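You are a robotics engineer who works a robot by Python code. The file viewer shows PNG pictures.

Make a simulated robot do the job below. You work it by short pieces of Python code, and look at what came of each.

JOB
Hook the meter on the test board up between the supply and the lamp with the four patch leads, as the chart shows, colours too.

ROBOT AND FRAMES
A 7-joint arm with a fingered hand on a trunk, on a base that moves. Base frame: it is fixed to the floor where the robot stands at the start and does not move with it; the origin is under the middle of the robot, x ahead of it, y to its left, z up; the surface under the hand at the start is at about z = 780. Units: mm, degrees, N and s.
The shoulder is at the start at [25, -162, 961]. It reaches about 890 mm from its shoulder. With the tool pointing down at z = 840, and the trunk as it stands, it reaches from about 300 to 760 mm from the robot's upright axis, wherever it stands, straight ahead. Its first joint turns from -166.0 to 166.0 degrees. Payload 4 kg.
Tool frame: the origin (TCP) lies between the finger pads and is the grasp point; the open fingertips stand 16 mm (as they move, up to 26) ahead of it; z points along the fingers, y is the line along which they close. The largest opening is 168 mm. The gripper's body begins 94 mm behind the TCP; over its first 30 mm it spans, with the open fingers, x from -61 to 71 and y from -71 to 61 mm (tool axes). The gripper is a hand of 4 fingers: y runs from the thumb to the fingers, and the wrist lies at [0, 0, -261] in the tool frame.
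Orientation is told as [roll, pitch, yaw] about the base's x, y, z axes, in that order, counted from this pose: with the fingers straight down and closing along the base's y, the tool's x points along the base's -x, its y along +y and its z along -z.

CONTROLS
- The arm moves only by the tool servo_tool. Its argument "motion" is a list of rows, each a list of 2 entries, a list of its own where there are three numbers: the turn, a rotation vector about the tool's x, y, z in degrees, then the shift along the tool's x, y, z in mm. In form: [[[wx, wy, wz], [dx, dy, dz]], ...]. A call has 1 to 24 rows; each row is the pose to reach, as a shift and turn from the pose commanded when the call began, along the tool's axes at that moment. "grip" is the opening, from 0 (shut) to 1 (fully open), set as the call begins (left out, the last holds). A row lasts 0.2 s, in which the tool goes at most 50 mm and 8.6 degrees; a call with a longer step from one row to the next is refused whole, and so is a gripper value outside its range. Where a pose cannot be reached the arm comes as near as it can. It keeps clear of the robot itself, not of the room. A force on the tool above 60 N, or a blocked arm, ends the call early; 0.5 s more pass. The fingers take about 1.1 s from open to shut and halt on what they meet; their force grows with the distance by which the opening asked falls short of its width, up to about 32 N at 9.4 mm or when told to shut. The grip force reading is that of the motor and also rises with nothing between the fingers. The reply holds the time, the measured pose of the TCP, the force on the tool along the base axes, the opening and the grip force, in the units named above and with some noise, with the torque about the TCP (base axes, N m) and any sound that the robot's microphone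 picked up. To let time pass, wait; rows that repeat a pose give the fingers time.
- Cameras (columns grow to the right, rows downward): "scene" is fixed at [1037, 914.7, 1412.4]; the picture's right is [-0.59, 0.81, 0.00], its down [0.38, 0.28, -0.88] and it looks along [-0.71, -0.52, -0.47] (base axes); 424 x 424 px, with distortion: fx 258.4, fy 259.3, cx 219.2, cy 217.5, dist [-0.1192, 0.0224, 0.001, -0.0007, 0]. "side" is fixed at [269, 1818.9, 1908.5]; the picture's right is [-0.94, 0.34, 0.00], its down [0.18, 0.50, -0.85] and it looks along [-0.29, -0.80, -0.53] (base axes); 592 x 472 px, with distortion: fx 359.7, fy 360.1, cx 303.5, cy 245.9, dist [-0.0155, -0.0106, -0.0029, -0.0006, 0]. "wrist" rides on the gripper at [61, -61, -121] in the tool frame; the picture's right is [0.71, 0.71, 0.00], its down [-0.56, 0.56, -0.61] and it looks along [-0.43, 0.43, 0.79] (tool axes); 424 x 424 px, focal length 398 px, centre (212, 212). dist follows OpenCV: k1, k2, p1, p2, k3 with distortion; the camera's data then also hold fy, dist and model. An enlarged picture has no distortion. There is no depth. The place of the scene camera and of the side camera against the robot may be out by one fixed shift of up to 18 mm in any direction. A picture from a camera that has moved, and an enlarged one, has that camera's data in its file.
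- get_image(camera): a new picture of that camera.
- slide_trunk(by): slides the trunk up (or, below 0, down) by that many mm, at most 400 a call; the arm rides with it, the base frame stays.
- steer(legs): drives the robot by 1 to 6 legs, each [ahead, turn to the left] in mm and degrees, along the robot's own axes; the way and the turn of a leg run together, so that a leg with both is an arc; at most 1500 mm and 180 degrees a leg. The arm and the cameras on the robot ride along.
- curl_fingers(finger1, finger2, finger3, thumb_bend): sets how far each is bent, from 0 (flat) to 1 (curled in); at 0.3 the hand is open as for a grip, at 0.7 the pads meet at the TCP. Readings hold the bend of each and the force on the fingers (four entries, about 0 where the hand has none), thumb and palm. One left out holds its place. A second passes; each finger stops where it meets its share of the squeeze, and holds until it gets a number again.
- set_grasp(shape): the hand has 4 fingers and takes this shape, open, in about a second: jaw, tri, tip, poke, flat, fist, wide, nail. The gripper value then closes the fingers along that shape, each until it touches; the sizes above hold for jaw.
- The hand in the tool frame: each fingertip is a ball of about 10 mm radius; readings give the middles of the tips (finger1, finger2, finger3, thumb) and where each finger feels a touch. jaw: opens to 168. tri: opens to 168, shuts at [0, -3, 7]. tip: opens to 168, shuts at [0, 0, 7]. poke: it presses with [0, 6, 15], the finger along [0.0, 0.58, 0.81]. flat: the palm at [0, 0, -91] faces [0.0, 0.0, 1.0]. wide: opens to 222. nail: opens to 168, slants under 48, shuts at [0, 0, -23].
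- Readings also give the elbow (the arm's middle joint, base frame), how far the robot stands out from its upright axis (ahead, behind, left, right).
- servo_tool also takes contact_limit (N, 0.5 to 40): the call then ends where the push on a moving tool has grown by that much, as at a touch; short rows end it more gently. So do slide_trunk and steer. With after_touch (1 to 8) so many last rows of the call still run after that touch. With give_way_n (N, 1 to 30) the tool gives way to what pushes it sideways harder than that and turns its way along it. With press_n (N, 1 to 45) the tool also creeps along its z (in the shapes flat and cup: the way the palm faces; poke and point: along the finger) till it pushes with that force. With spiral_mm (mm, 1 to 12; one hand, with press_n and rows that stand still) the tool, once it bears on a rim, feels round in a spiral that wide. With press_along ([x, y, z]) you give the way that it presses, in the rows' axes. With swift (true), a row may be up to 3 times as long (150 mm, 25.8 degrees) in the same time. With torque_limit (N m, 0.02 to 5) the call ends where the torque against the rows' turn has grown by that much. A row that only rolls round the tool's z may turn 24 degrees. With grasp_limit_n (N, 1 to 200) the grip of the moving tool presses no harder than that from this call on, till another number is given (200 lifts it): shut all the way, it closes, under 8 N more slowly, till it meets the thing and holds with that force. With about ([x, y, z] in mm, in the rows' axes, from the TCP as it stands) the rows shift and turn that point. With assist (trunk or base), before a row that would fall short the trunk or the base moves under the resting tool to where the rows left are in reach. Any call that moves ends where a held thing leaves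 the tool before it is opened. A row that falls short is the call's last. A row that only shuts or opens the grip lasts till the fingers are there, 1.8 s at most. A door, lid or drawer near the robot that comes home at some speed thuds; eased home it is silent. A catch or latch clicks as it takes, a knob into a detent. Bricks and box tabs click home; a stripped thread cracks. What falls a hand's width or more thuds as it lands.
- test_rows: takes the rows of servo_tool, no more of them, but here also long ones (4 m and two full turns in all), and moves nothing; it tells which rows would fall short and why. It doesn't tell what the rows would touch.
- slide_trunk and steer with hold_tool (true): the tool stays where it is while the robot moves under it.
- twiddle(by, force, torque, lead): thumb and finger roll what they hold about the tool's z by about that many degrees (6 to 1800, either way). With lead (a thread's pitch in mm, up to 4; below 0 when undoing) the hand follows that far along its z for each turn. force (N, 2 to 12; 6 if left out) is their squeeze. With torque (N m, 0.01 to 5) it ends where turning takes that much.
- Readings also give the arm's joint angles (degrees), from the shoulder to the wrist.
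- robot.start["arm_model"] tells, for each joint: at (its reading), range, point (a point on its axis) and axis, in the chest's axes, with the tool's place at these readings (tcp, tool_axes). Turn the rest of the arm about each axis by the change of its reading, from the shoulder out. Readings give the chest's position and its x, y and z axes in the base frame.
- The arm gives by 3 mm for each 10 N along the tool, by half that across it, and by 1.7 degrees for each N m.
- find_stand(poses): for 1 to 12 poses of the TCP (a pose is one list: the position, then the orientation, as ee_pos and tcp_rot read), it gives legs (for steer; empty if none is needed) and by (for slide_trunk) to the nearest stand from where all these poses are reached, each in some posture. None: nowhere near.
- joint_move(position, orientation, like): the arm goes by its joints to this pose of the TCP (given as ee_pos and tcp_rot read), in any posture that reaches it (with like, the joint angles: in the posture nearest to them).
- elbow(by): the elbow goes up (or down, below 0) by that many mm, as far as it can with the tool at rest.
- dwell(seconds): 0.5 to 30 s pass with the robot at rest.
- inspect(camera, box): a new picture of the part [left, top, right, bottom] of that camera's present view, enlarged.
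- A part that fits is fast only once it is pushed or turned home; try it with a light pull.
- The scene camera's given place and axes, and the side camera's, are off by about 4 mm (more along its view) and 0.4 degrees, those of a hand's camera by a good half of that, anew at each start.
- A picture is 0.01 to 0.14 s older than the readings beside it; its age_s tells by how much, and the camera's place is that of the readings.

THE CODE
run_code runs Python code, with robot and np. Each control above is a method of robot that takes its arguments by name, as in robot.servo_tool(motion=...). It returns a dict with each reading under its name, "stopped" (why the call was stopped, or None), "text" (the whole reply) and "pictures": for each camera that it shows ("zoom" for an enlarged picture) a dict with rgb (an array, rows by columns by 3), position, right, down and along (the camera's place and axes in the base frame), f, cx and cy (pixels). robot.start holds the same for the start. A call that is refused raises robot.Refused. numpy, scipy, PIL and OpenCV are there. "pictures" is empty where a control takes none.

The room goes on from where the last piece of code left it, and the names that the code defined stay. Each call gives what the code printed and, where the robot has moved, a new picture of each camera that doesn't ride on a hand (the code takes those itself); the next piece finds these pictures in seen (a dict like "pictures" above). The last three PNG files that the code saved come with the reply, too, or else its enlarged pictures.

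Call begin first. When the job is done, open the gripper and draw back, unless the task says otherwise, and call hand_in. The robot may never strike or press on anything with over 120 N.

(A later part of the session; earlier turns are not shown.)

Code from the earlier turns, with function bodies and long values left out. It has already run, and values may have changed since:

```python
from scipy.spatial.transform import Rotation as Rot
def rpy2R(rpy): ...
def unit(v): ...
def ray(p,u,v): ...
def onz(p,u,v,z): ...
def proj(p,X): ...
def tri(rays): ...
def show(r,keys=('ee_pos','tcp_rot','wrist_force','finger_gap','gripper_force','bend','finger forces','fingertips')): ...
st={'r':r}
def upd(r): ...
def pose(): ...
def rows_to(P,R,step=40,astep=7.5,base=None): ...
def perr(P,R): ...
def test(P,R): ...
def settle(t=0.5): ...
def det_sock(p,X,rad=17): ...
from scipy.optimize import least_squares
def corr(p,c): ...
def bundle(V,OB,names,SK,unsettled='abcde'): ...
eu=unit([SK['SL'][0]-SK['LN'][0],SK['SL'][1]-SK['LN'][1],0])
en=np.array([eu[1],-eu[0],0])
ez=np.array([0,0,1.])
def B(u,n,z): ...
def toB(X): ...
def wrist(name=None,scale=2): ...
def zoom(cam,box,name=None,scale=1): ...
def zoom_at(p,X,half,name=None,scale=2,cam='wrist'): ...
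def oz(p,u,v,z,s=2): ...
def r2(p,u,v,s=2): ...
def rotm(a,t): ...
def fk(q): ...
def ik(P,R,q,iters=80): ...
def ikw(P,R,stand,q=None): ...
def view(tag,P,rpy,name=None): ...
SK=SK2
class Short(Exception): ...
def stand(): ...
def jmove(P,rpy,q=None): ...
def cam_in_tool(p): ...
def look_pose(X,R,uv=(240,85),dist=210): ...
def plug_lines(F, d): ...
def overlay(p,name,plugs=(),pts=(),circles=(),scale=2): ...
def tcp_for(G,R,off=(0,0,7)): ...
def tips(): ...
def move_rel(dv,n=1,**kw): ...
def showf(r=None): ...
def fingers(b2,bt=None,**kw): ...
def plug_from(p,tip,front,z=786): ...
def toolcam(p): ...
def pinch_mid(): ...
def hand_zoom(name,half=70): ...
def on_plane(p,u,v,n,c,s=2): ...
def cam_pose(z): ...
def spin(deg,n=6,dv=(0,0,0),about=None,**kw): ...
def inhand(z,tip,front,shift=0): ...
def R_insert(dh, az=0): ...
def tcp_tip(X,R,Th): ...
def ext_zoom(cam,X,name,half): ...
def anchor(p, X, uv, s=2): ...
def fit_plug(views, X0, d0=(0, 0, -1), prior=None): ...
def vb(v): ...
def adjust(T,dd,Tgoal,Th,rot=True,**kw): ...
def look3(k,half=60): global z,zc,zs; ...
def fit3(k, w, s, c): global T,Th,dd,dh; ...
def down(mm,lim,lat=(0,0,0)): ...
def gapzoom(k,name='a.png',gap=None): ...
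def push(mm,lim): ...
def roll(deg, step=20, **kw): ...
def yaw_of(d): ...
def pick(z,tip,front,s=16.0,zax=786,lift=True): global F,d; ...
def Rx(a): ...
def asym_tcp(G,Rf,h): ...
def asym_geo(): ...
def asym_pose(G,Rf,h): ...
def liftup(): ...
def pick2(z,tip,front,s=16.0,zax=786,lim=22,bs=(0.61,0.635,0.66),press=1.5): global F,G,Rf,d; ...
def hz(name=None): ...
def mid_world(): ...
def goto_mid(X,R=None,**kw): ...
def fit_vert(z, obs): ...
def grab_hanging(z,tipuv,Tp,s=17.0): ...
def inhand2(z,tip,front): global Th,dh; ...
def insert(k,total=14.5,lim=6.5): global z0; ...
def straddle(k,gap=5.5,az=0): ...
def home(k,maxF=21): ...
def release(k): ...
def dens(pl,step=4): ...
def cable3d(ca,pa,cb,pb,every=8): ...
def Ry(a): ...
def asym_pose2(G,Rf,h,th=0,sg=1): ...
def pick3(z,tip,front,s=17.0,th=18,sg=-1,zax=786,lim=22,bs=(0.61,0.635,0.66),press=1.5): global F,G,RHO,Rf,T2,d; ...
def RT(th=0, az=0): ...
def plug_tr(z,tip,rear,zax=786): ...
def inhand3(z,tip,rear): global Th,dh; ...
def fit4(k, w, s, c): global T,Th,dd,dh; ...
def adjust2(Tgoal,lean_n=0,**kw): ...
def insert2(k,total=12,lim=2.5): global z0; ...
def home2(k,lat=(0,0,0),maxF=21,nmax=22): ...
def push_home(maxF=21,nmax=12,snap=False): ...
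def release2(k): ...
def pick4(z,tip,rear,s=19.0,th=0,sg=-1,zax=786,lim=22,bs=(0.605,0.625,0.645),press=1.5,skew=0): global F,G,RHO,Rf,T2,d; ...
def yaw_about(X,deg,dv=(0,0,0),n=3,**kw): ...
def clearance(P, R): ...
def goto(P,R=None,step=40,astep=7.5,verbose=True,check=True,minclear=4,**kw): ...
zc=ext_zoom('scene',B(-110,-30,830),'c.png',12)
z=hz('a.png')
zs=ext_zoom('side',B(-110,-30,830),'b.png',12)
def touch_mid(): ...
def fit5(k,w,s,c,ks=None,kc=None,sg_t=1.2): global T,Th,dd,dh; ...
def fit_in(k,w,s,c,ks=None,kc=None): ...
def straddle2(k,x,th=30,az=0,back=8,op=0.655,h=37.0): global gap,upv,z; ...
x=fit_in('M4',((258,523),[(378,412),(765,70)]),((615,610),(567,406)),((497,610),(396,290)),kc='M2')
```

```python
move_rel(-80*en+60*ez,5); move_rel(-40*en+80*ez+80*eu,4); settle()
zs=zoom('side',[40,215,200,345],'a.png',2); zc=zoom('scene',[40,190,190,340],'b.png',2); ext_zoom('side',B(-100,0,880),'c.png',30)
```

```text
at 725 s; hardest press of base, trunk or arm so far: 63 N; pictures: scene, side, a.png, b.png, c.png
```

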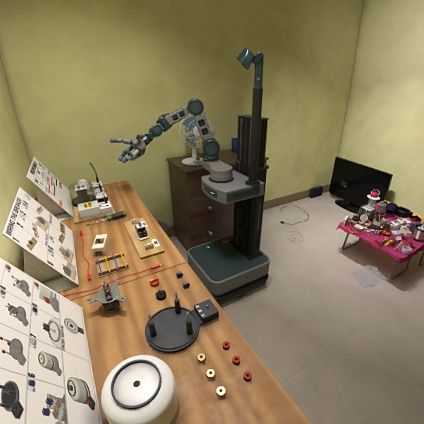

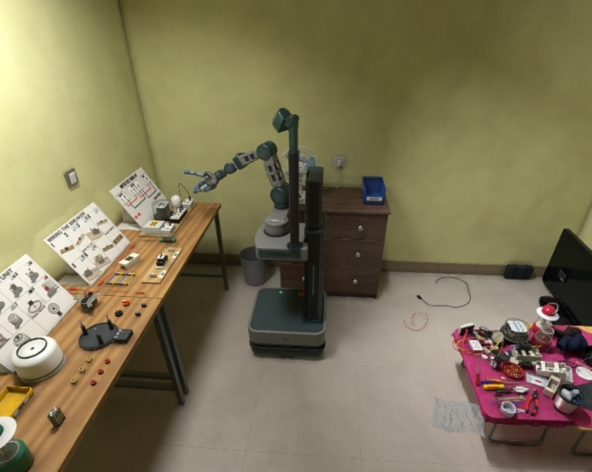

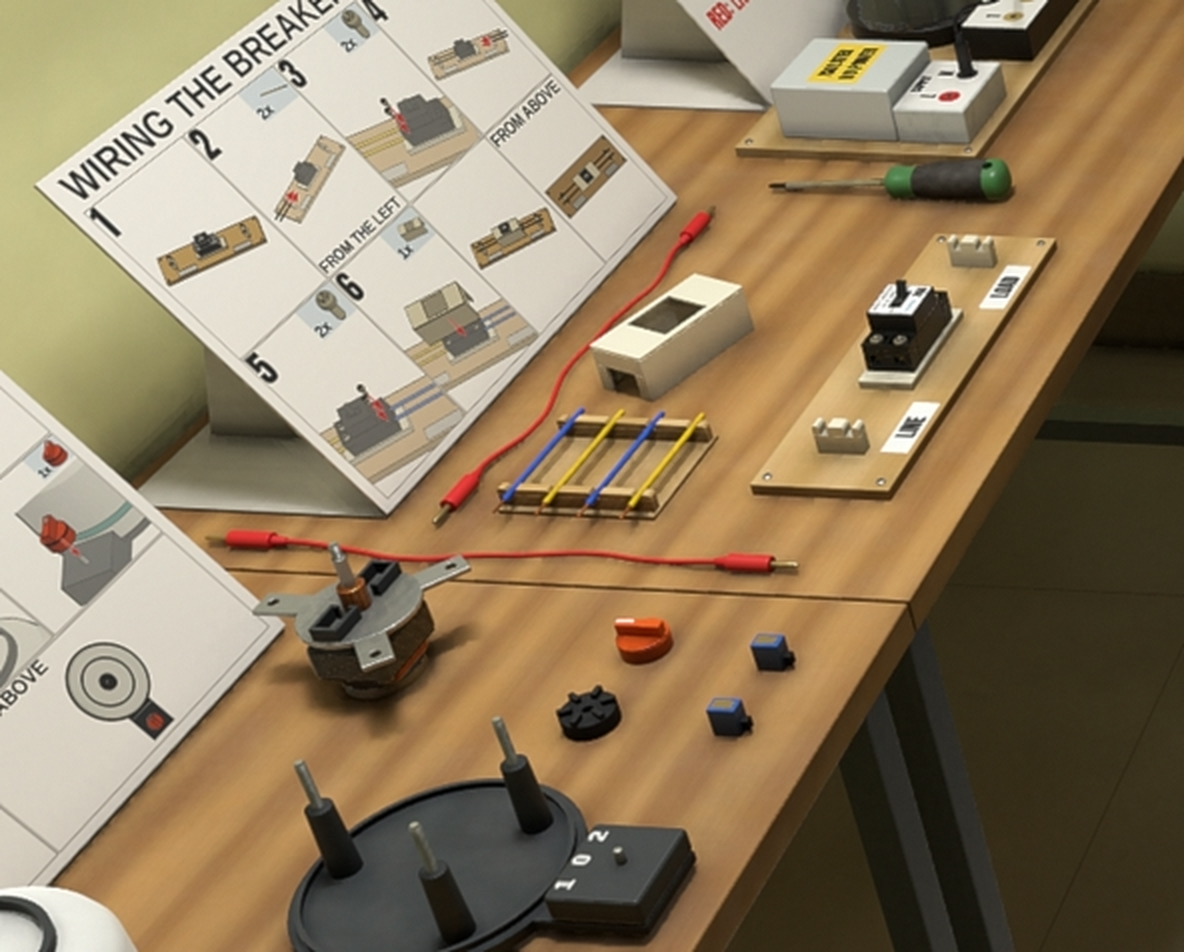

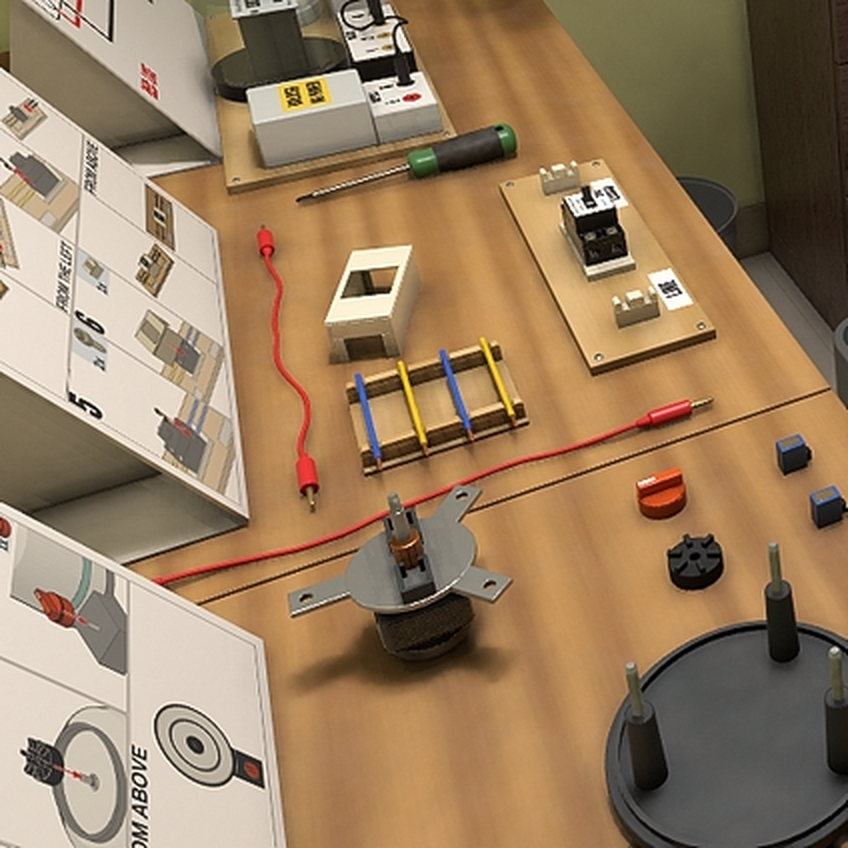

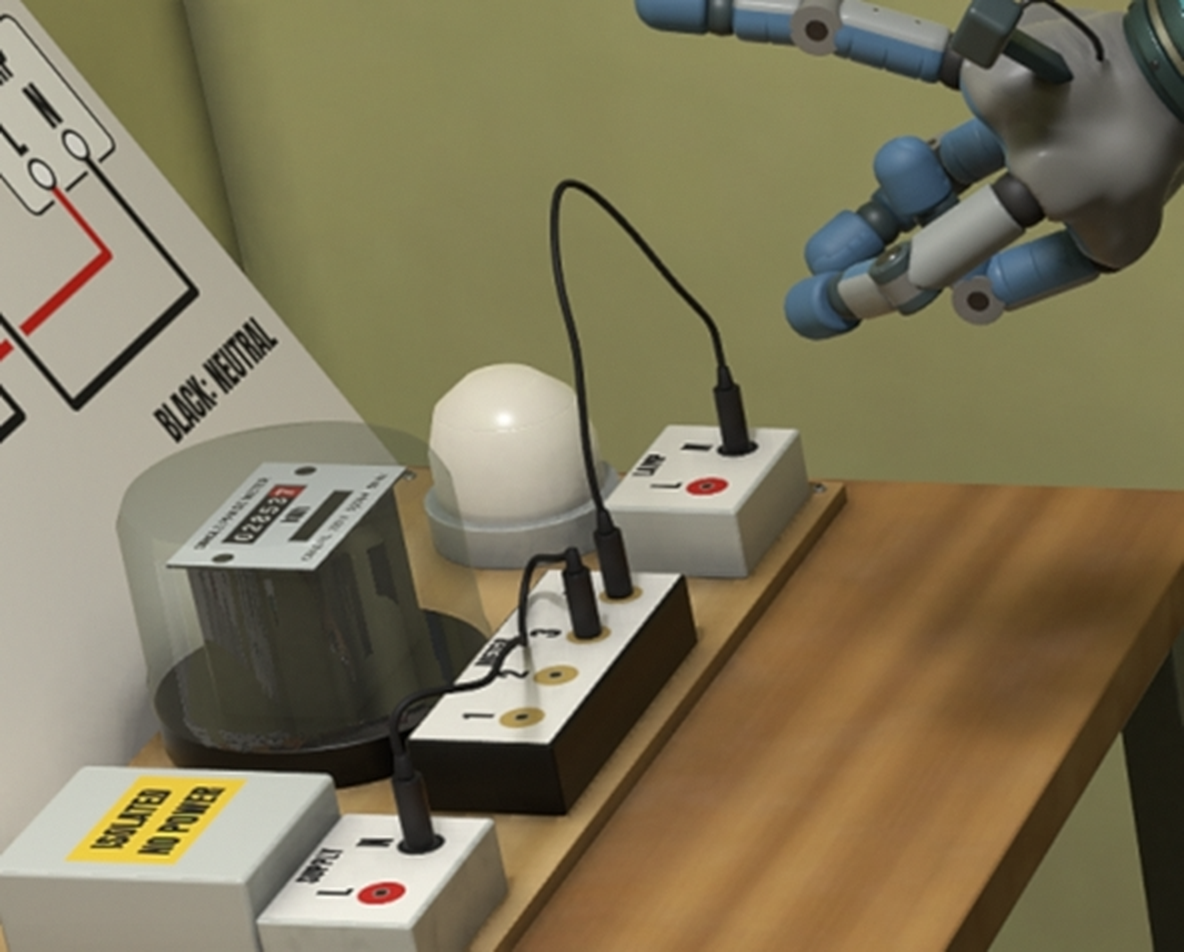

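```python
a_s=anchor(zs,SK['SL'],(950,97)); a_c=anchor(zc,SK['SL'],(412,98))
def both(nm,ps,pc,zz=None):
    if ps and pc:
        X,e=tri([r2(a_s,*ps),r2(a_c,*pc)]); s=f'tri {np.round(toB(X),0)} e{e[0]:.1f}'
    else: s=''
    if zz: s+=('  side '+str(np.round(toB(oz(a_s,*ps,zz)),0)) if ps else '')+('  scene '+str(np.round(toB(oz(a_c,*pc,zz)),0)) if pc else '')
    print(nm,s)
both('r1a tip',(712,208),(263,227),786); both('r1a body',(695,228),(266,243),786)
both('r1b tip',(435,523),(312,510),786); both('r1b body',(460,490),(307,473),786)
both('r2a tip',(797,568),(712,401),786); both('r2a body',(745,563),(670,412),786)
both('r2b tip',(206,540),None,786); both('r2b body',(252,540),None,786)
both('chart1 foot -u',(676,201),(217,229),780); both('chart1 foot +u',(387,514),(247,522),780); both('chart1 top +u',(37,186),None)
both('chart2 foot -u',(282,627),(262,637),780)
both('cover top corners',(697,274),(353,248)); both('',(741,283),(411,246)); both('',(636,360),(388,319)); both('',(591,346),(325,323))
both('rack corners',(494,511),(366,472),782); both('',(654,518),(528,424),782); both('',(718,437),(497,350),782)
both('breaker board',(752,485),(591,368),789); both('',(890,491),(716,333),789); both('',(1056,240),(601,160),789); both('',(940,236),(500,180),789); both('lever',(901,281),(586,188))
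both('motor top',(335,545),(393,494)); both('motor ear',(467,566),(478,488)); both('motor ear2',(258,607),(290,605))
both('knob',(643,635),(660,490),790); both('blue',(770,650),(791,452),790)
both('screwdriver tip',(770,187),(297,202),783); both('sd end',(1012,180),(516,138),795)
both('table edge seam',(908,602),(828,390),780)
for pp in [(672,255),(655,282),(625,310),(590,342),(563,375),(545,415),(515,443),(480,468)]: print(np.round(toB(oz(a_s,*pp,782)),0),end=' ')
print()
for pp in [(715,562),(650,560),(580,553),(500,555),(420,560),(370,553),(300,541)]: print(np.round(toB(oz(a_s,*pp,782)),0),end=' ')
```

```text
r1a tip tri [280. 156. 786.] e0.6  side [279. 157. 786.]  scene [281. 156. 786.]
r1a body tri [310. 156. 785.] e0.8  side [310. 156. 786.]  scene [313. 156. 786.]
r1b tip tri [689. 158. 780.] e3.4  side [690. 156. 786.]  scene [701. 157. 786.]
r1b body tri [657. 157. 786.] e2.1  side [654. 159. 786.]  scene [660. 156. 786.]
r2a tip tri [ 719. -112.  783.] e1.8  side [ 720. -113.  786.]  scene [ 726. -111.  786.]
r2a body tri [723. -80. 789.] e1.8  side [717. -76. 786.]  scene [722. -80. 786.]
r2b tip   side [718. 301. 786.]
r2b body   side [716. 270. 786.]
chart1 foot -u tri [270. 191. 787.] e1.3  side [261. 198. 780.]  scene [252. 193. 780.]
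chart1 foot +u tri [682. 197. 781.] e2.7  side [676. 201. 780.]  scene [684. 196. 780.]
chart1 top +u 
chart2 foot -u tri [802. 195. 786.] e0.9  side [794. 202. 780.]  scene [796. 195. 780.]
cover top corners tri [423.  91. 819.] e0.3
 tri [438.  49. 819.] e2.6
 tri [538.  81. 817.] e2.4
 tri [522. 124. 817.] e1.4
rack corners tri [677. 121. 786.] e1.6  side [670. 126. 782.]  scene [674. 121. 782.]
 tri [671.  12. 779.] e2.7  side [670.  12. 782.]  scene [678.  12. 782.]
 tri [574.  12. 781.] e0.7  side [576.  11. 782.]  scene [574.  12. 782.]
breaker board tri [638. -44. 786.] e2.0  side [638. -45. 789.]  scene [645. -44. 789.]
 tri [ 639. -144.  785.] e3.3  side [ 638. -144.  789.]  scene [ 649. -142.  789.]
 tri [ 309. -144.  787.] e0.2  side [ 312. -145.  789.]  scene [ 313. -143.  789.]
 tri [309. -48. 789.] e1.8  side [312. -49. 789.]  scene [305. -48. 789.]
lever tri [468. -95. 848.] e1.9
motor top tri [833. 107. 883.] e2.1
motor ear tri [791.  61. 834.] e2.3
motor ear2 tri [837. 172. 833.] e1.6
knob tri [800. -48. 790.] e2.4  side [796. -46. 790.]  scene [804. -47. 790.]
blue tri [ 811. -138.  792.] e2.6  side [ 805. -135.  790.]  scene [ 812. -138.  790.]
screwdriver tip tri [242. 125. 784.] e0.7  side [239. 127. 783.]  scene [241. 125. 783.]
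sd end tri [232. -80. 794.] e0.4  side [233. -80. 795.]  scene [235. -79. 795.]
table edge seam tri [ 740. -196.  775.] e2.5  side [ 742. -198.  780.]  scene [ 750. -193.  780.]
[344. 159. 782.] [383. 154. 782.] [423. 158. 782.] [467. 163. 782.] [510. 162. 782.] [559. 149. 782.] [593. 153. 782.] [623. 162. 782.] 
[713. -52. 782.] [714.  -8. 782.] [710.  44. 782.] [716.  97. 782.] [724. 148. 782.] [720. 186. 782.] [710. 241. 782.]
at 725 s; hardest press of base, trunk or arm so far: 63 N; pictures: none, as the robot has not moved
```

```python
T2=np.array([0,-6,-3.9]); RHO=25.9
G=B(314,156,786); d=-eu; Rf=rpy2R([0,0,yaw_of(-d)])
Pp,Rp=asym_pose2(G,Rf,8,0,-1)
RB=np.array([-ez,eu,en]).T   # level hand, camera below, tail down
x0,y0,h0,zc0=stand(); print(stand(),toB([x0,y0,0]))
for ahead in (120,180,230):
    sd=(x0+ahead*en[0],y0+ahead*en[1],h0,zc0); q=st['r']['joint angles']
    for nm,P,R in (('hover',Pp+[0,0,70],Rp),('pick',Pp,Rp),('mid',B(450,140,1050),Rp@Rot.from_rotvec(0.5*Rot.from_matrix(Rp.T@RB).as_rotvec()).as_matrix()),('high',B(600,140,1230),RB),('over strip',B(-200,-110,1200),RB),('M2',SK['M2']+[0,0,30],RT(3,-10))):
        q,e,m=ikw(P,R,sd,q); print(ahead,nm,np.round(q),round(e),round(m))
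```

```text
(-266.7, 50.7, np.float64(-23.239966904785607), 1022.6) [ 185.5 -743.     0. ]
120 hover [ 27. -54.  45.  71.  15.  39.  15.] 0 69
120 pick [ 24. -50.  51.  76.  13.  29.  18.] 0 67
120 mid [-24. -22.  31.  77.  54.  21. -36.] 0 30
120 high [-46.  -3.  33.  63.  49.  -4. -85.] 0 35
120 over strip [ 103.  -47.    8.  108.  -59.  -14. -112.] 0 25
120 M2 [  85.  -97.   70.  114.   84.  -67. -172.] 64 0
180 hover [ 30. -61.  35.  90.  16.  32.  20.] 0 57
180 pick [ 25. -54.  41.  95.  14.  20.  23.] 0 52
180 mid [-28. -23.  20.  94.  56.  19. -30.] 0 28
180 high [-56.   5.  23.  79.  53.  -7. -80.] 0 31
180 over strip [ 113.  -50.    6.  111.  -65.  -12. -115.] 0 19
180 M2 [ 106. -117.   70.  114.   84.  -68. -172.] 64 0
230 hover [ 30. -65.  27. 103.  17.  27.  25.] 0 44
230 pick [ 26. -60.  34. 108.  15.  15.  28.] 0 39
230 mid [-34. -21.  12. 106.  59.  19. -25.] 0 25
230 high [-68.  15.  18.  87.  54.  -9. -78.] 0 30
230 over strip [  64. -135.  -84.  131.   84.   15. -159.] 182 0
230 M2 [  46. -135.  -84.  147.   84.   19. -172.] 743 0
at 725 s; hardest press of base, trunk or arm so far: 63 N; pictures: none, as the robot has not moved
```

```python
fingers(0.59,0.80)
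Pp,Rp=asym_pose2(G,Rf,8,0,-1)
goto(Pp-220*en+[0,0,200],Rp)
r=upd(robot.steer(legs=[[140,0]])); print(r['stopped'],r['robot x, y, heading'],toB(pose()[0]))
goto(Pp-15*en+[0,0,130],Rp,30); settle()
print([toB(t) for t in tips()])
p=wrist('a.png'); ext_zoom('side',G+[0,0,40],'b.png',34); ext_zoom('scene',G+[0,0,40],'c.png',45)
```

```text
F [-0.1, -0.3, -0.3] gf 0.0 bend 0.59 0.8 ff [0.0, 0.0, 0.0, 0.1, 0.1, 0.0] tips [0.2, 33.6, 6.7] [0.6, 6.0, -2.6] z 1005.5 1010.4 touch [] 
goto [388.2 -96.5 981.9] err [-0.5 -2.   0.1] 0.2 F [0.0, -1.3, 0.5] q [39.3, -76.7, 25.5, 77.8, 26.4, 52.8, 13.5] 
None [-135.6, -4.7, -23.2] [317.   57.8 980.3]
goto [ 575.9 -178.9  911.9] err [ 1.1 -0.4 -1.9] 0.1 F [0.0, -0.6, -0.6] q [35.7, -66.7, 38.3, 71.0, 19.3, 46.7, 14.4] 
[array([438.4, 113.5, 925.8]), array([314.5, 152.7, 922.2]), array([337.7,  96. , 961.2]), array([314.8, 123.8, 918.6])]
at 732 s; hardest press of base, trunk or arm so far: 63 N; pictures: scene, side, a.png, b.png, c.png
```

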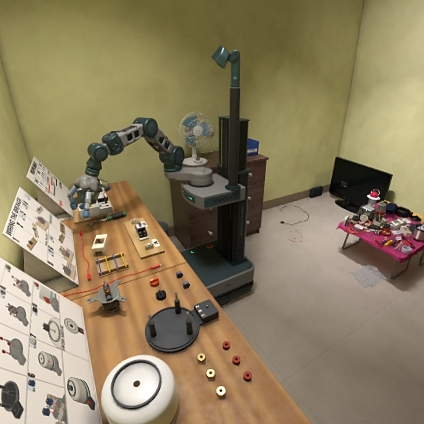

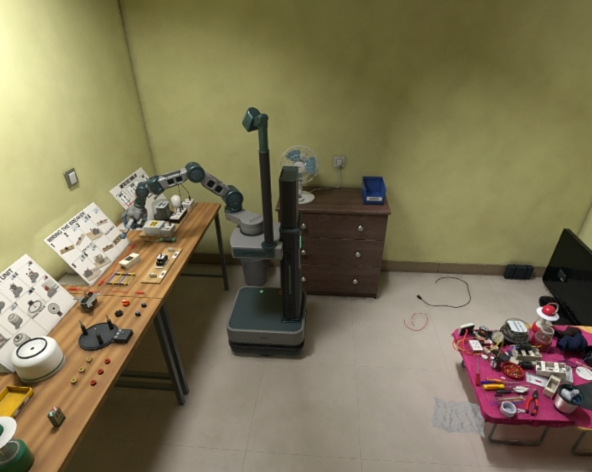

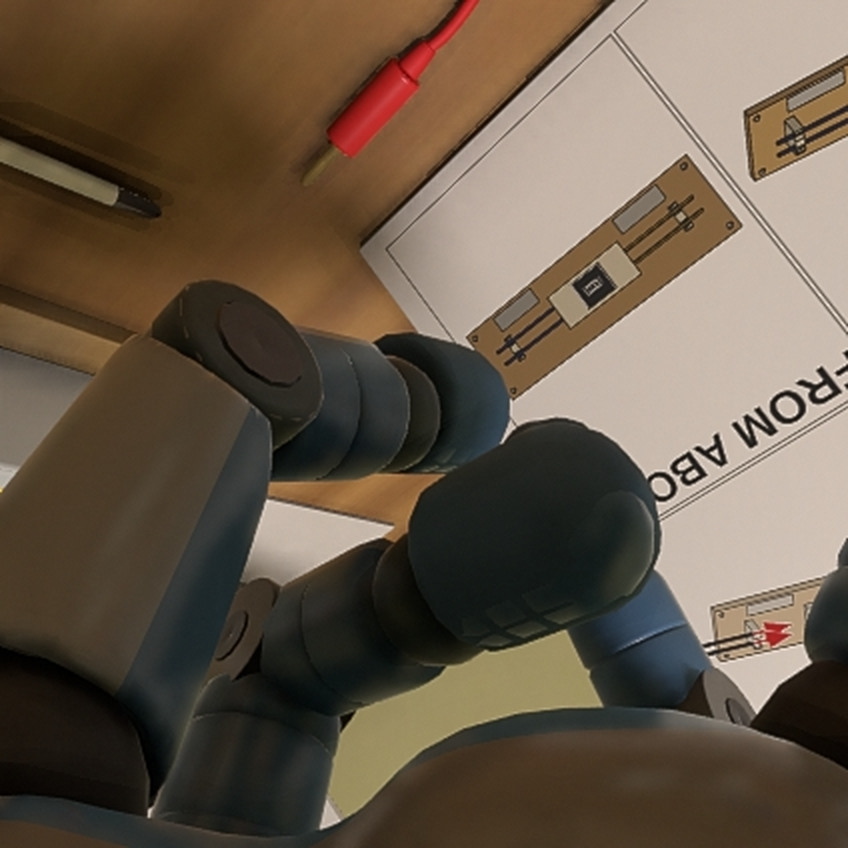

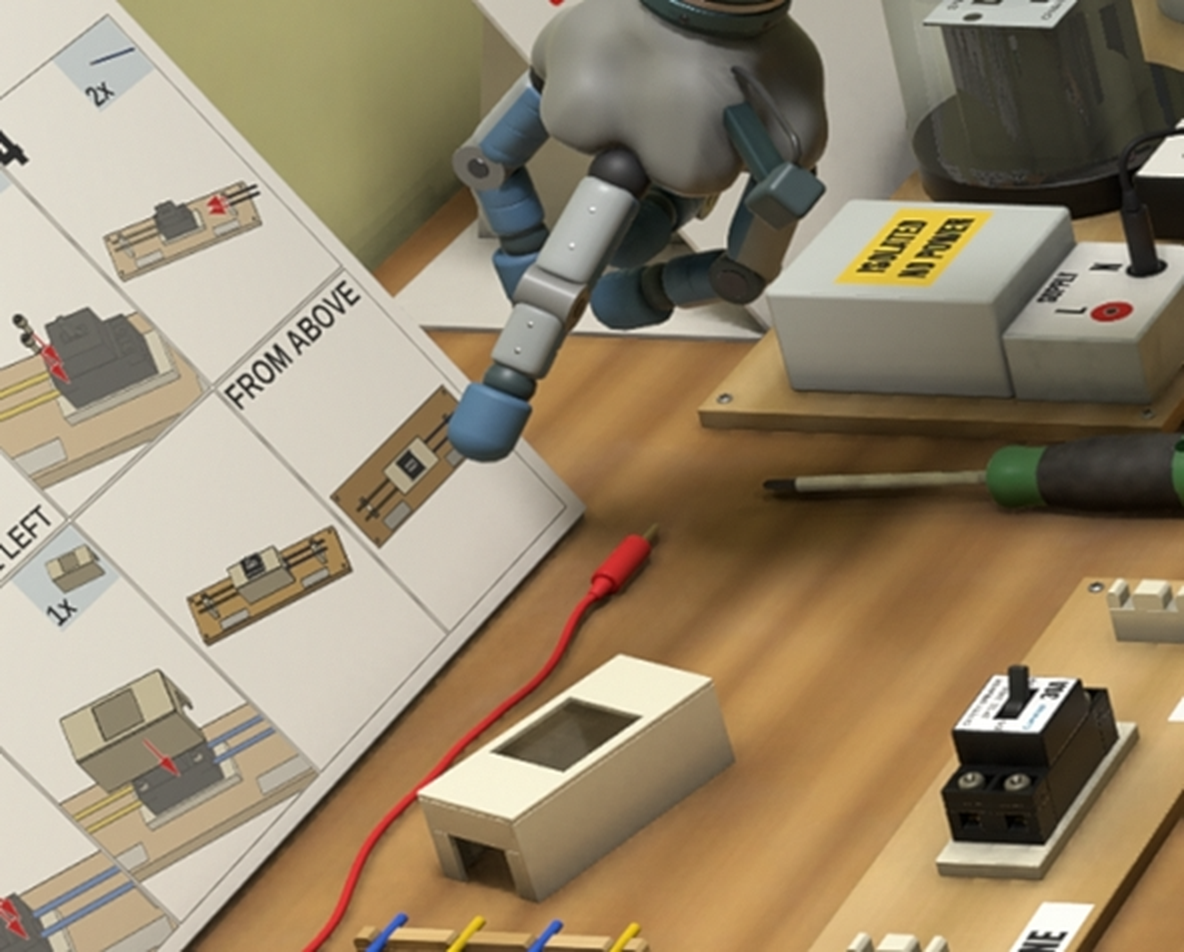

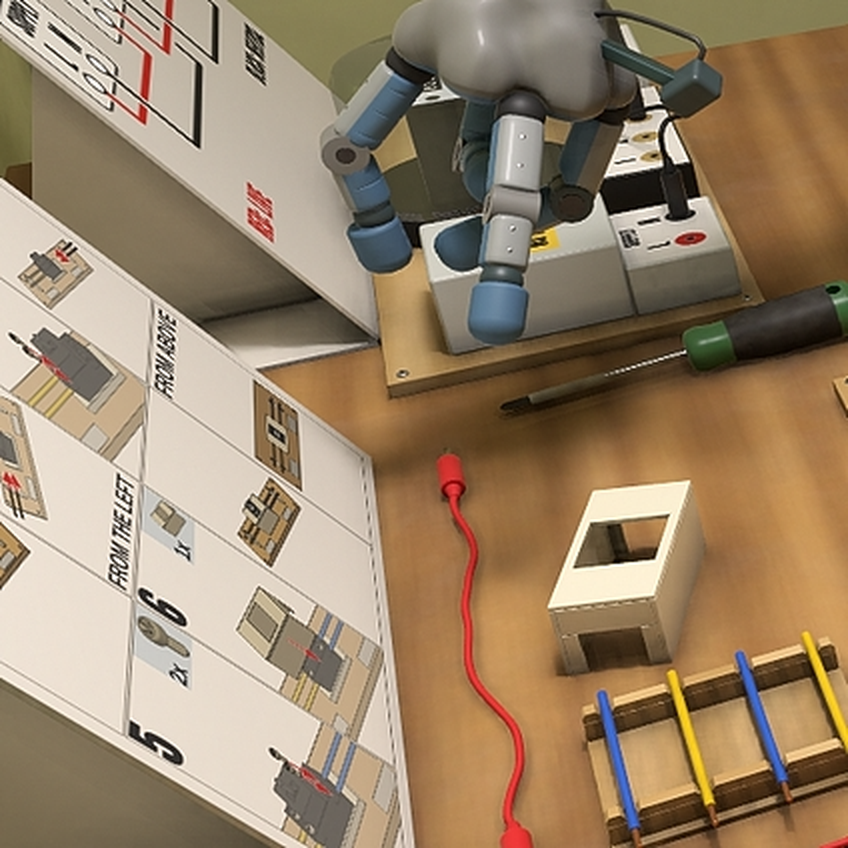

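```python
F,d=plug_tr(p,(305,183),(405,73)); G=F-19*d
print('chart foot',toB(oz(p,361,244,781)),toB(oz(p,609,2,781)),'sd tip',toB(oz(p,160,212,783)))
Rf=rpy2R([0,0,yaw_of(-d)]); Pp,Rp=asym_pose2(G,Rf,8,0,-1)
for nm,x in (('f1',[129,0,-18]),('f1k',[88,0,-55]),('f2',[0,33.6,6.7]),('f2k',[0,60,-38]),('thk',[0,-42,-25])): print(nm,toB(Pp+Rp@x))
goto(Pp+[0,0,55],Rp,15,contact_limit=3); settle()
p=wrist(); z=zoom_at(p,G+5*d,70,'a.png'); ext_zoom('scene',G+[0,0,20],'c.png',35)
```

```text
front [294.3 153.3 786. ] len 46.9 d [-1.0, 0.01, 0.0]
chart foot [265.6 192.3 781. ] [378.4 192.1 781. ] sd tip [241.  123.9 783. ]
f1 [441.9 123.  798.1]
f1k [400.7 107.5 831.3]
f2 [313.5 165.9 790.5]
f2k [313.6 170.2 842.3]
thk [312.3  84.1 786. ]
goto [ 586.5 -184.7  836.9] err [1.  1.6 2.4] 0.4 F [0.3, -0.9, 0.8] q [36.1, -65.4, 46.8, 72.6, 15.3, 36.8, 17.2]
at 736 s; hardest press of base, trunk or arm so far: 63 N; pictures: scene, side, a.png, c.png
```

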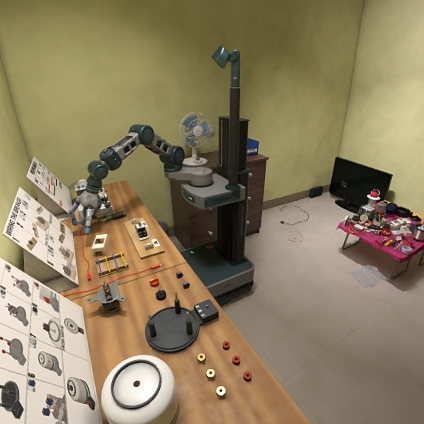

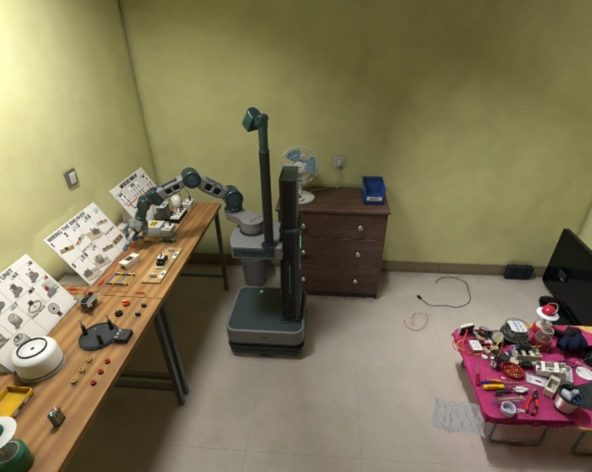

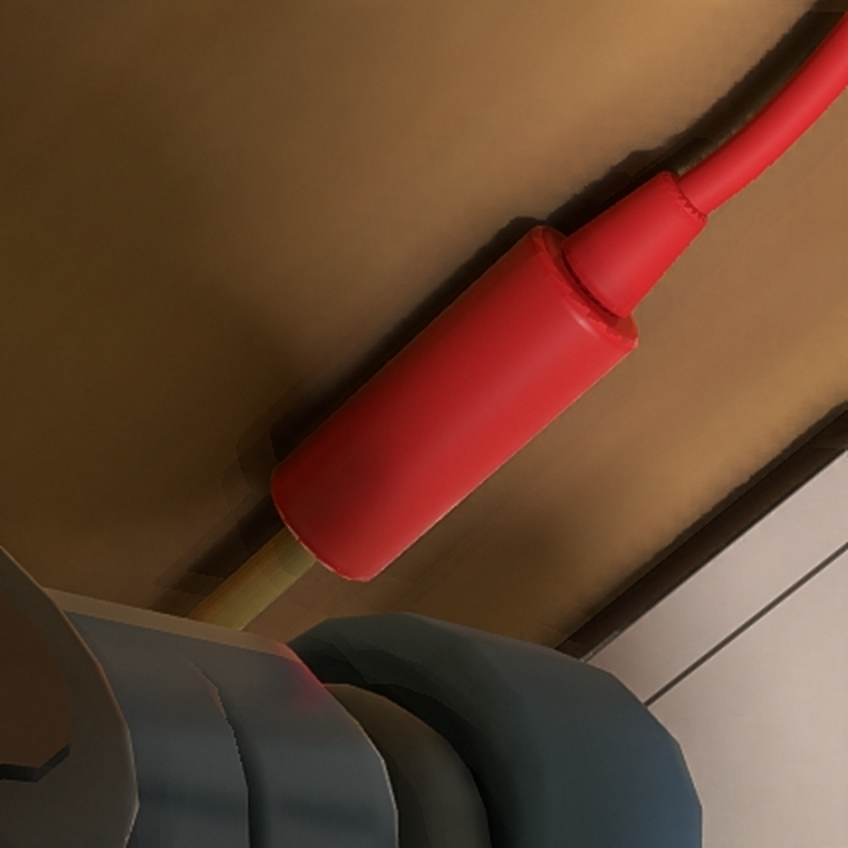

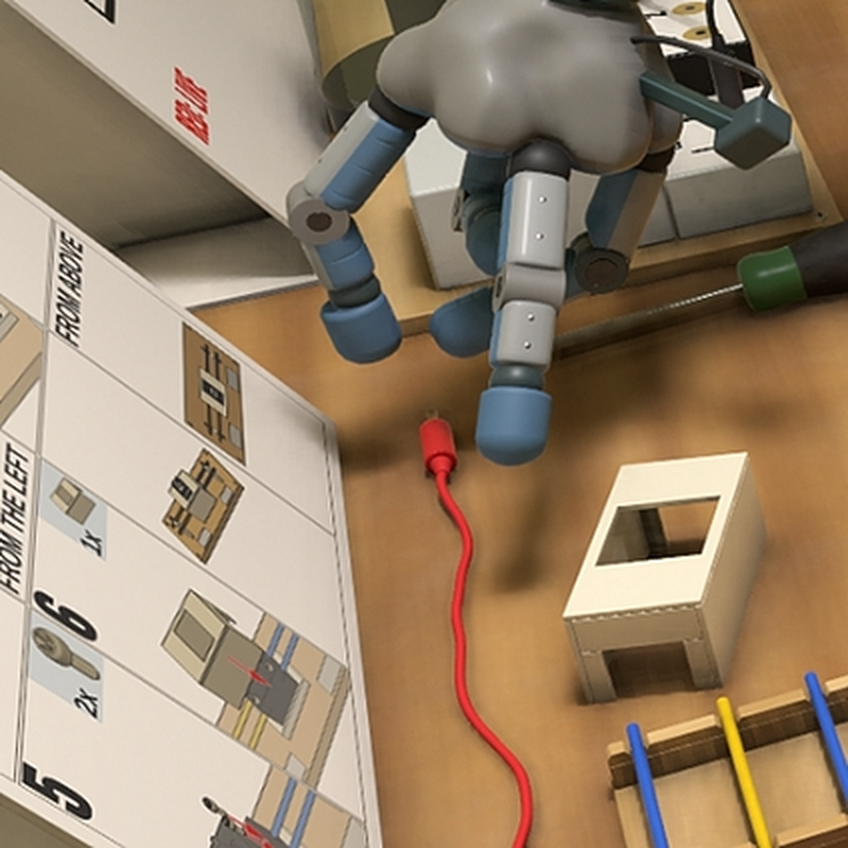

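```python
def tip_from(z,front,rear,zax=786):
    Fp=oz(z,*front,zax); Q=oz(z,*rear,zax); print('body len %.1f'%np.linalg.norm(Fp-Q)); return tuple(2*proj(z,(Fp+Q)/2+33*unit(Fp-Q)))
upd(robot.curl_fingers(finger2=0.57)); showf()
ok=pick4(z,tip_from(z,(322,526),(586,286)),(586,286),sg=-1,bs=(0.605,0.63,0.655),press=1.0)
if ok: liftup()
p=wrist('a.png'); ext_zoom('scene',G+[0,0,20],'c.png',20)
```

```text
F [0.4, -0.5, -0.4] gf 0.0 bend 0.56 0.8 ff [0.0, 0.0, 0.0, 0.0, 0.0, 0.0] tips [0.4, 39.5, 6.8] [0.6, 6.0, -2.6] z 845.7 839.6 touch [] 
body len 29.3
front [295.3 153.6 786. ] len 47.7 d [-1.0, 0.01, 0.0]
T2 [ 0.  -6.  -2.6] rho 22.9
f1 lands [438.4 126.4 795.5]
F [-0.6, 0.7, -0.1] gf 0.0 bend 0.56 0.8 ff [0.0, 0.0, 0.0, 0.1, 0.1, 0.0] tips [0.4, 39.5, 6.8] [0.6, 6.0, -2.6] z 810.1 805.6 touch [] 
F [0.1, -0.1, 1.2] gf 0.5 bend 0.56 0.8 ff [0.0, 0.0, 0.0, 0.0, 1.3, 0.0] tips [0.4, 39.5, 6.8] [-0.2, 5.5, -4.1] z 793.8 790.3 touch [[0.0, 3.2, 5.2]] 
F [-1.6, 0.5, 3.7] gf 1.8 bend 0.56 0.8 ff [0.0, 0.0, 0.0, 0.0, 4.2, 0.0] tips [0.4, 39.5, 6.8] [-0.1, 5.7, -2.4] z 792.9 788.0 touch [[1.4, 2.5, 4.8]] 
F [-2.1, 1.7, 4.8] gf 5.2 bend 0.6 0.8 ff [0.1, 3.5, 0.0, 0.0, 7.7, 0.0] tips [-0.2, 31.2, 6.2] [-0.1, 5.7, -2.4] z 790.4 788.3 touch [[0.1, 23.1, 4.9], [0.1, 7.8, 3.9]] 
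F [-2.1, 0.9, 7.1] gf 10.0 bend 0.6 0.73 ff [0.0, 11.8, 0.0, 0.1, 9.7, 0.0] tips [-0.2, 29.9, 8.4] [-0.1, 8.1, -2.0] z 790.0 790.7 touch [[0.9, 25.8, 13.4], [0.8, 13.4, 1.6]] 
F [2.1, -0.2, 6.3] gf 6.0 bend 0.6 0.83 ff [0.1, 9.4, 0.1, 0.0, 2.9, 0.1] tips [-0.1, 29.1, 9.1] [-1.2, 6.2, -5.7] z 788.9 793.1 touch [[1.2, 28.3, 15.4], [0.4, 12.0, 0.7]] 
F [0.9, 0.0, 4.3] gf 5.2 bend 0.61 0.82 ff [0.1, 7.4, 0.1, 0.0, 3.8, 0.1] tips [0.6, 27.5, 7.3] [0.5, 6.1, -3.8] z 790.0 791.6 touch [[0.8, 25.1, 13.0], [0.4, 10.6, 1.8]] 
F [1.5, -0.9, 3.6] gf 6.0 bend 0.61 0.82 ff [0.0, 7.4, 0.1, 0.0, 5.4, 0.0] tips [-0.4, 26.7, 7.8] [0.5, 6.1, -3.8] z 788.9 791.3 touch [[0.8, 22.9, 11.9], [-1.8, 10.6, 2.5]] 
F [0.9, 0.6, -0.1] gf 6.1 bend 0.62 0.82 ff [0.0, 5.8, 0.0, 0.1, 6.5, 0.0] tips [0.9, 26.3, 7.9] [-1.1, 5.0, -4.2] z 790.2 792.9 touch [[-0.4, 19.0, 8.4], [-0.2, 11.0, 3.2]] 
F [-0.6, 0.3, -0.6] gf 6.2 bend 0.62 0.82 ff [0.1, 5.9, 0.1, 0.1, 6.4, 0.1] tips [0.9, 26.3, 7.9] [-1.1, 5.0, -4.2] z 801.9 804.7 touch [[0.7, 18.7, 7.8], [0.3, 9.5, 3.0]]
at 751 s; hardest press of base, trunk or arm so far: 63 N; pictures: scene, side, a.png, c.png
```

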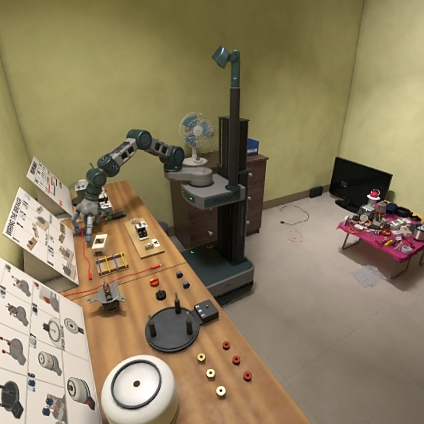

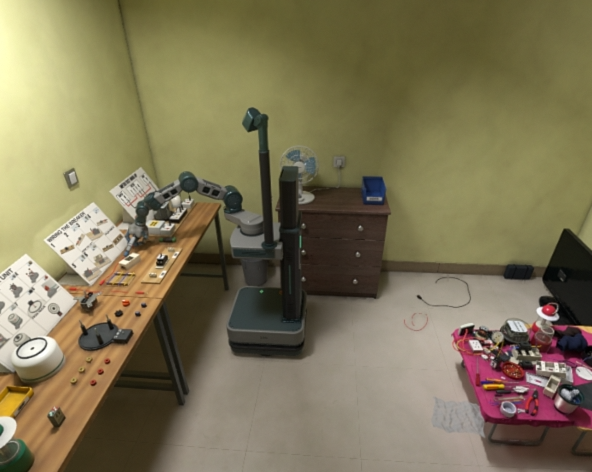

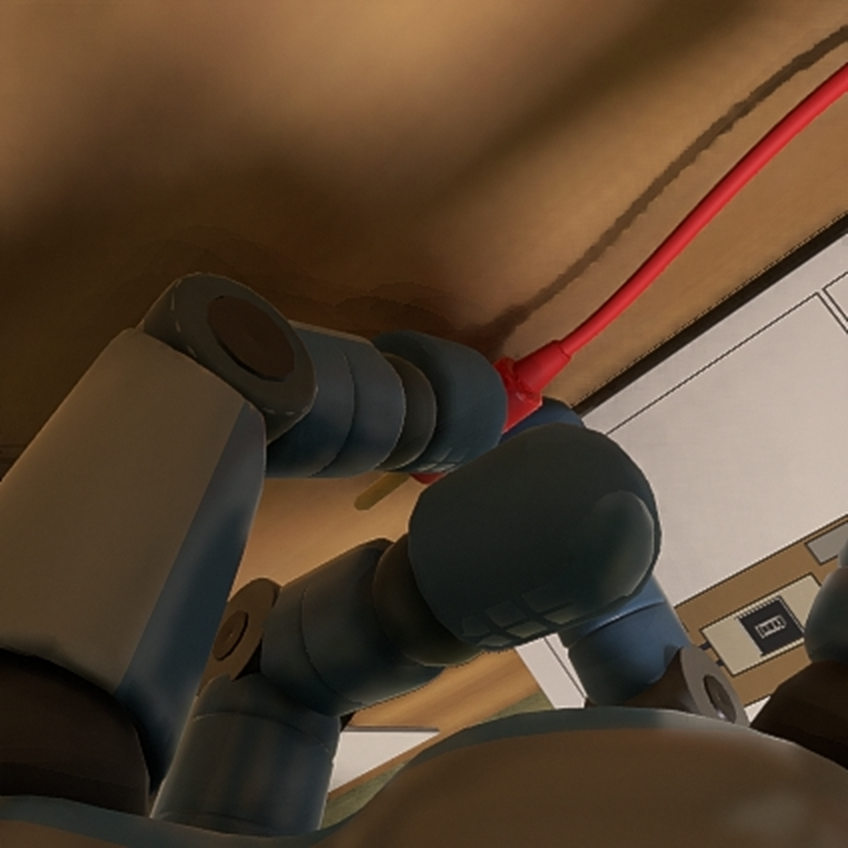

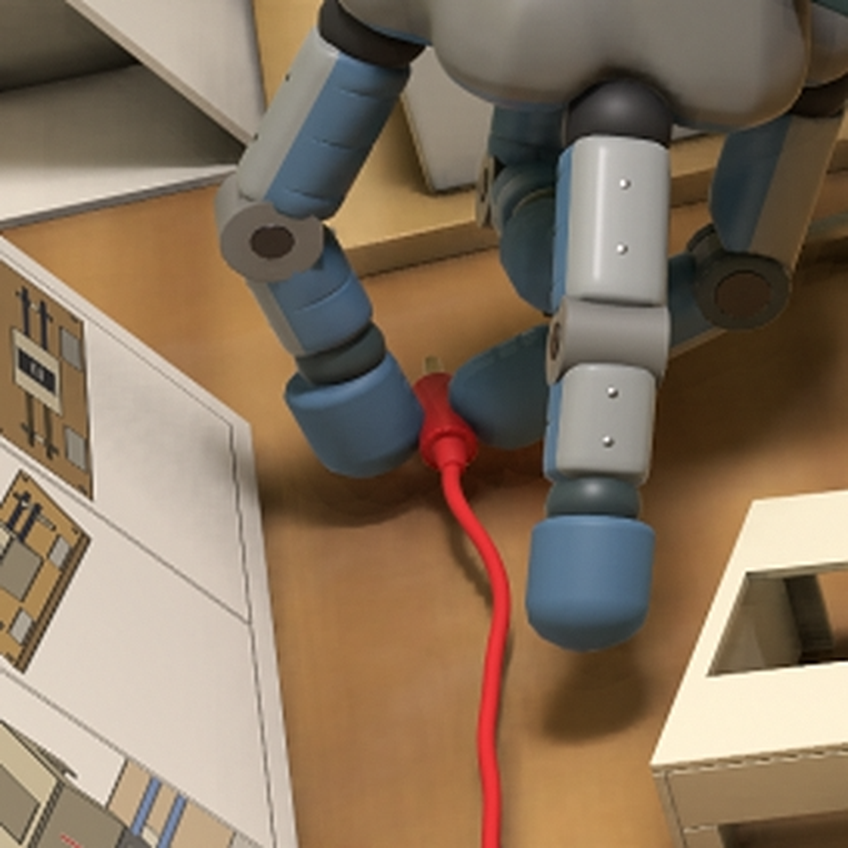

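```python
settle(3); showf()
def Rax(ax,deg): return Rot.from_rotvec(np.array(ax)*deg,degrees=True).as_matrix()
cH=np.array([0,15,6.0]); Rp=pose()[1]
print(vb(Rp[:,2]), vb((Rax(eu,30)@Rp)[:,2]), vb((Rax(en,30)@Rp)[:,0]))
def held(): 
    f=st['r']['finger forces']; return f[1]>1.2 and f[4]>1.2
```

```text
F [-0.2, 0.3, -0.7] gf 5.9 bend 0.62 0.82 ff [0.0, 5.8, 0.0, 0.0, 6.5, 0.1] tips [0.9, 26.3, 7.9] [-1.1, 5.0, -4.2] z 802.0 804.7 touch [[-0.1, 18.5, 6.8], [-0.2, 10.3, 3.4]] 
[-0.   0.4 -0.9] [-0.  -0.1 -1. ] [ 0.9 -0.   0.5]
at 754 s; hardest press of base, trunk or arm so far: 63 N; pictures: scene, side
```

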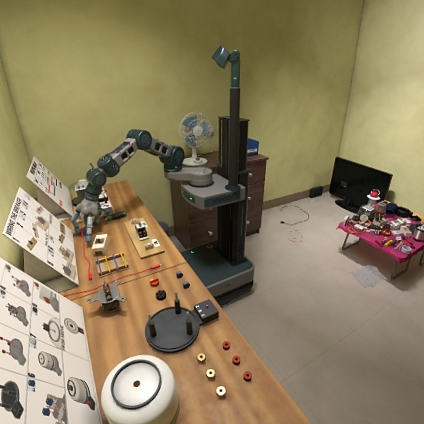

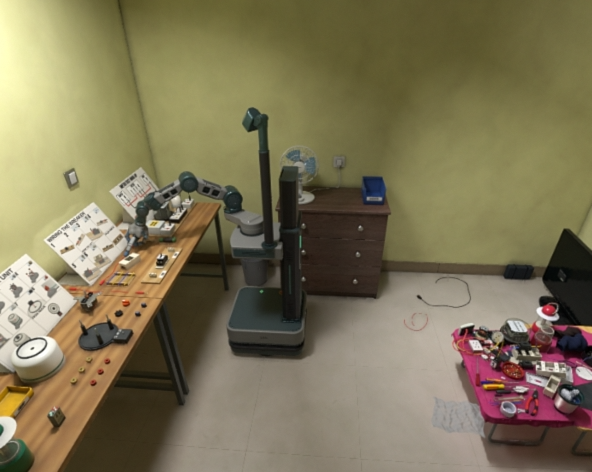

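```python
def way(X,R,step=20,astep=5,**kw):
    r=goto(np.array(X)-R@cH,R,step,astep,verbose=False,**kw); print(np.round(toB(X)),'ff',r['finger forces'][1],r['finger forces'][4],r['fingertips'][1],r['fingertips'][3],r['joint angles'],r['stopped'] or '')
    if r['stopped'] or not held(): raise Short('stopped or not held')
def Rl(al,be): return Rax(en,-al)@Rax(eu,-be)@Rp
way(B(316,155,850),Rl(3,5))
way(B(320,157,900),Rl(12,25))
way(B(325,158,970),Rl(35,55))
ext_zoom('side',B(420,150,900),'b.png',50); ext_zoom('scene',B(420,150,900),'c.png',75); p=wrist('a.png')
```

```text
[316. 155. 850.] ff 5.9 6.5 [0.9, 26.3, 7.9] [-1.1, 5.0, -4.2] [34.3, -66.2, 45.9, 72.4, 21.1, 36.5, 14.5] 
[320. 157. 900.] ff 5.7 6.5 [0.9, 26.3, 7.9] [0.3, 5.1, -2.8] [37.3, -80.2, 43.1, 82.1, 40.1, 16.1, 11.9] 
[325. 158. 970.] ff 5.8 6.4 [0.9, 26.3, 7.9] [0.3, 5.1, -2.8] [41.2, -90.9, 47.5, 92.3, 60.1, -17.5, 5.9]
at 758 s; hardest press of base, trunk or arm so far: 63 N; pictures: scene, side, b.png, c.png, a.png
```

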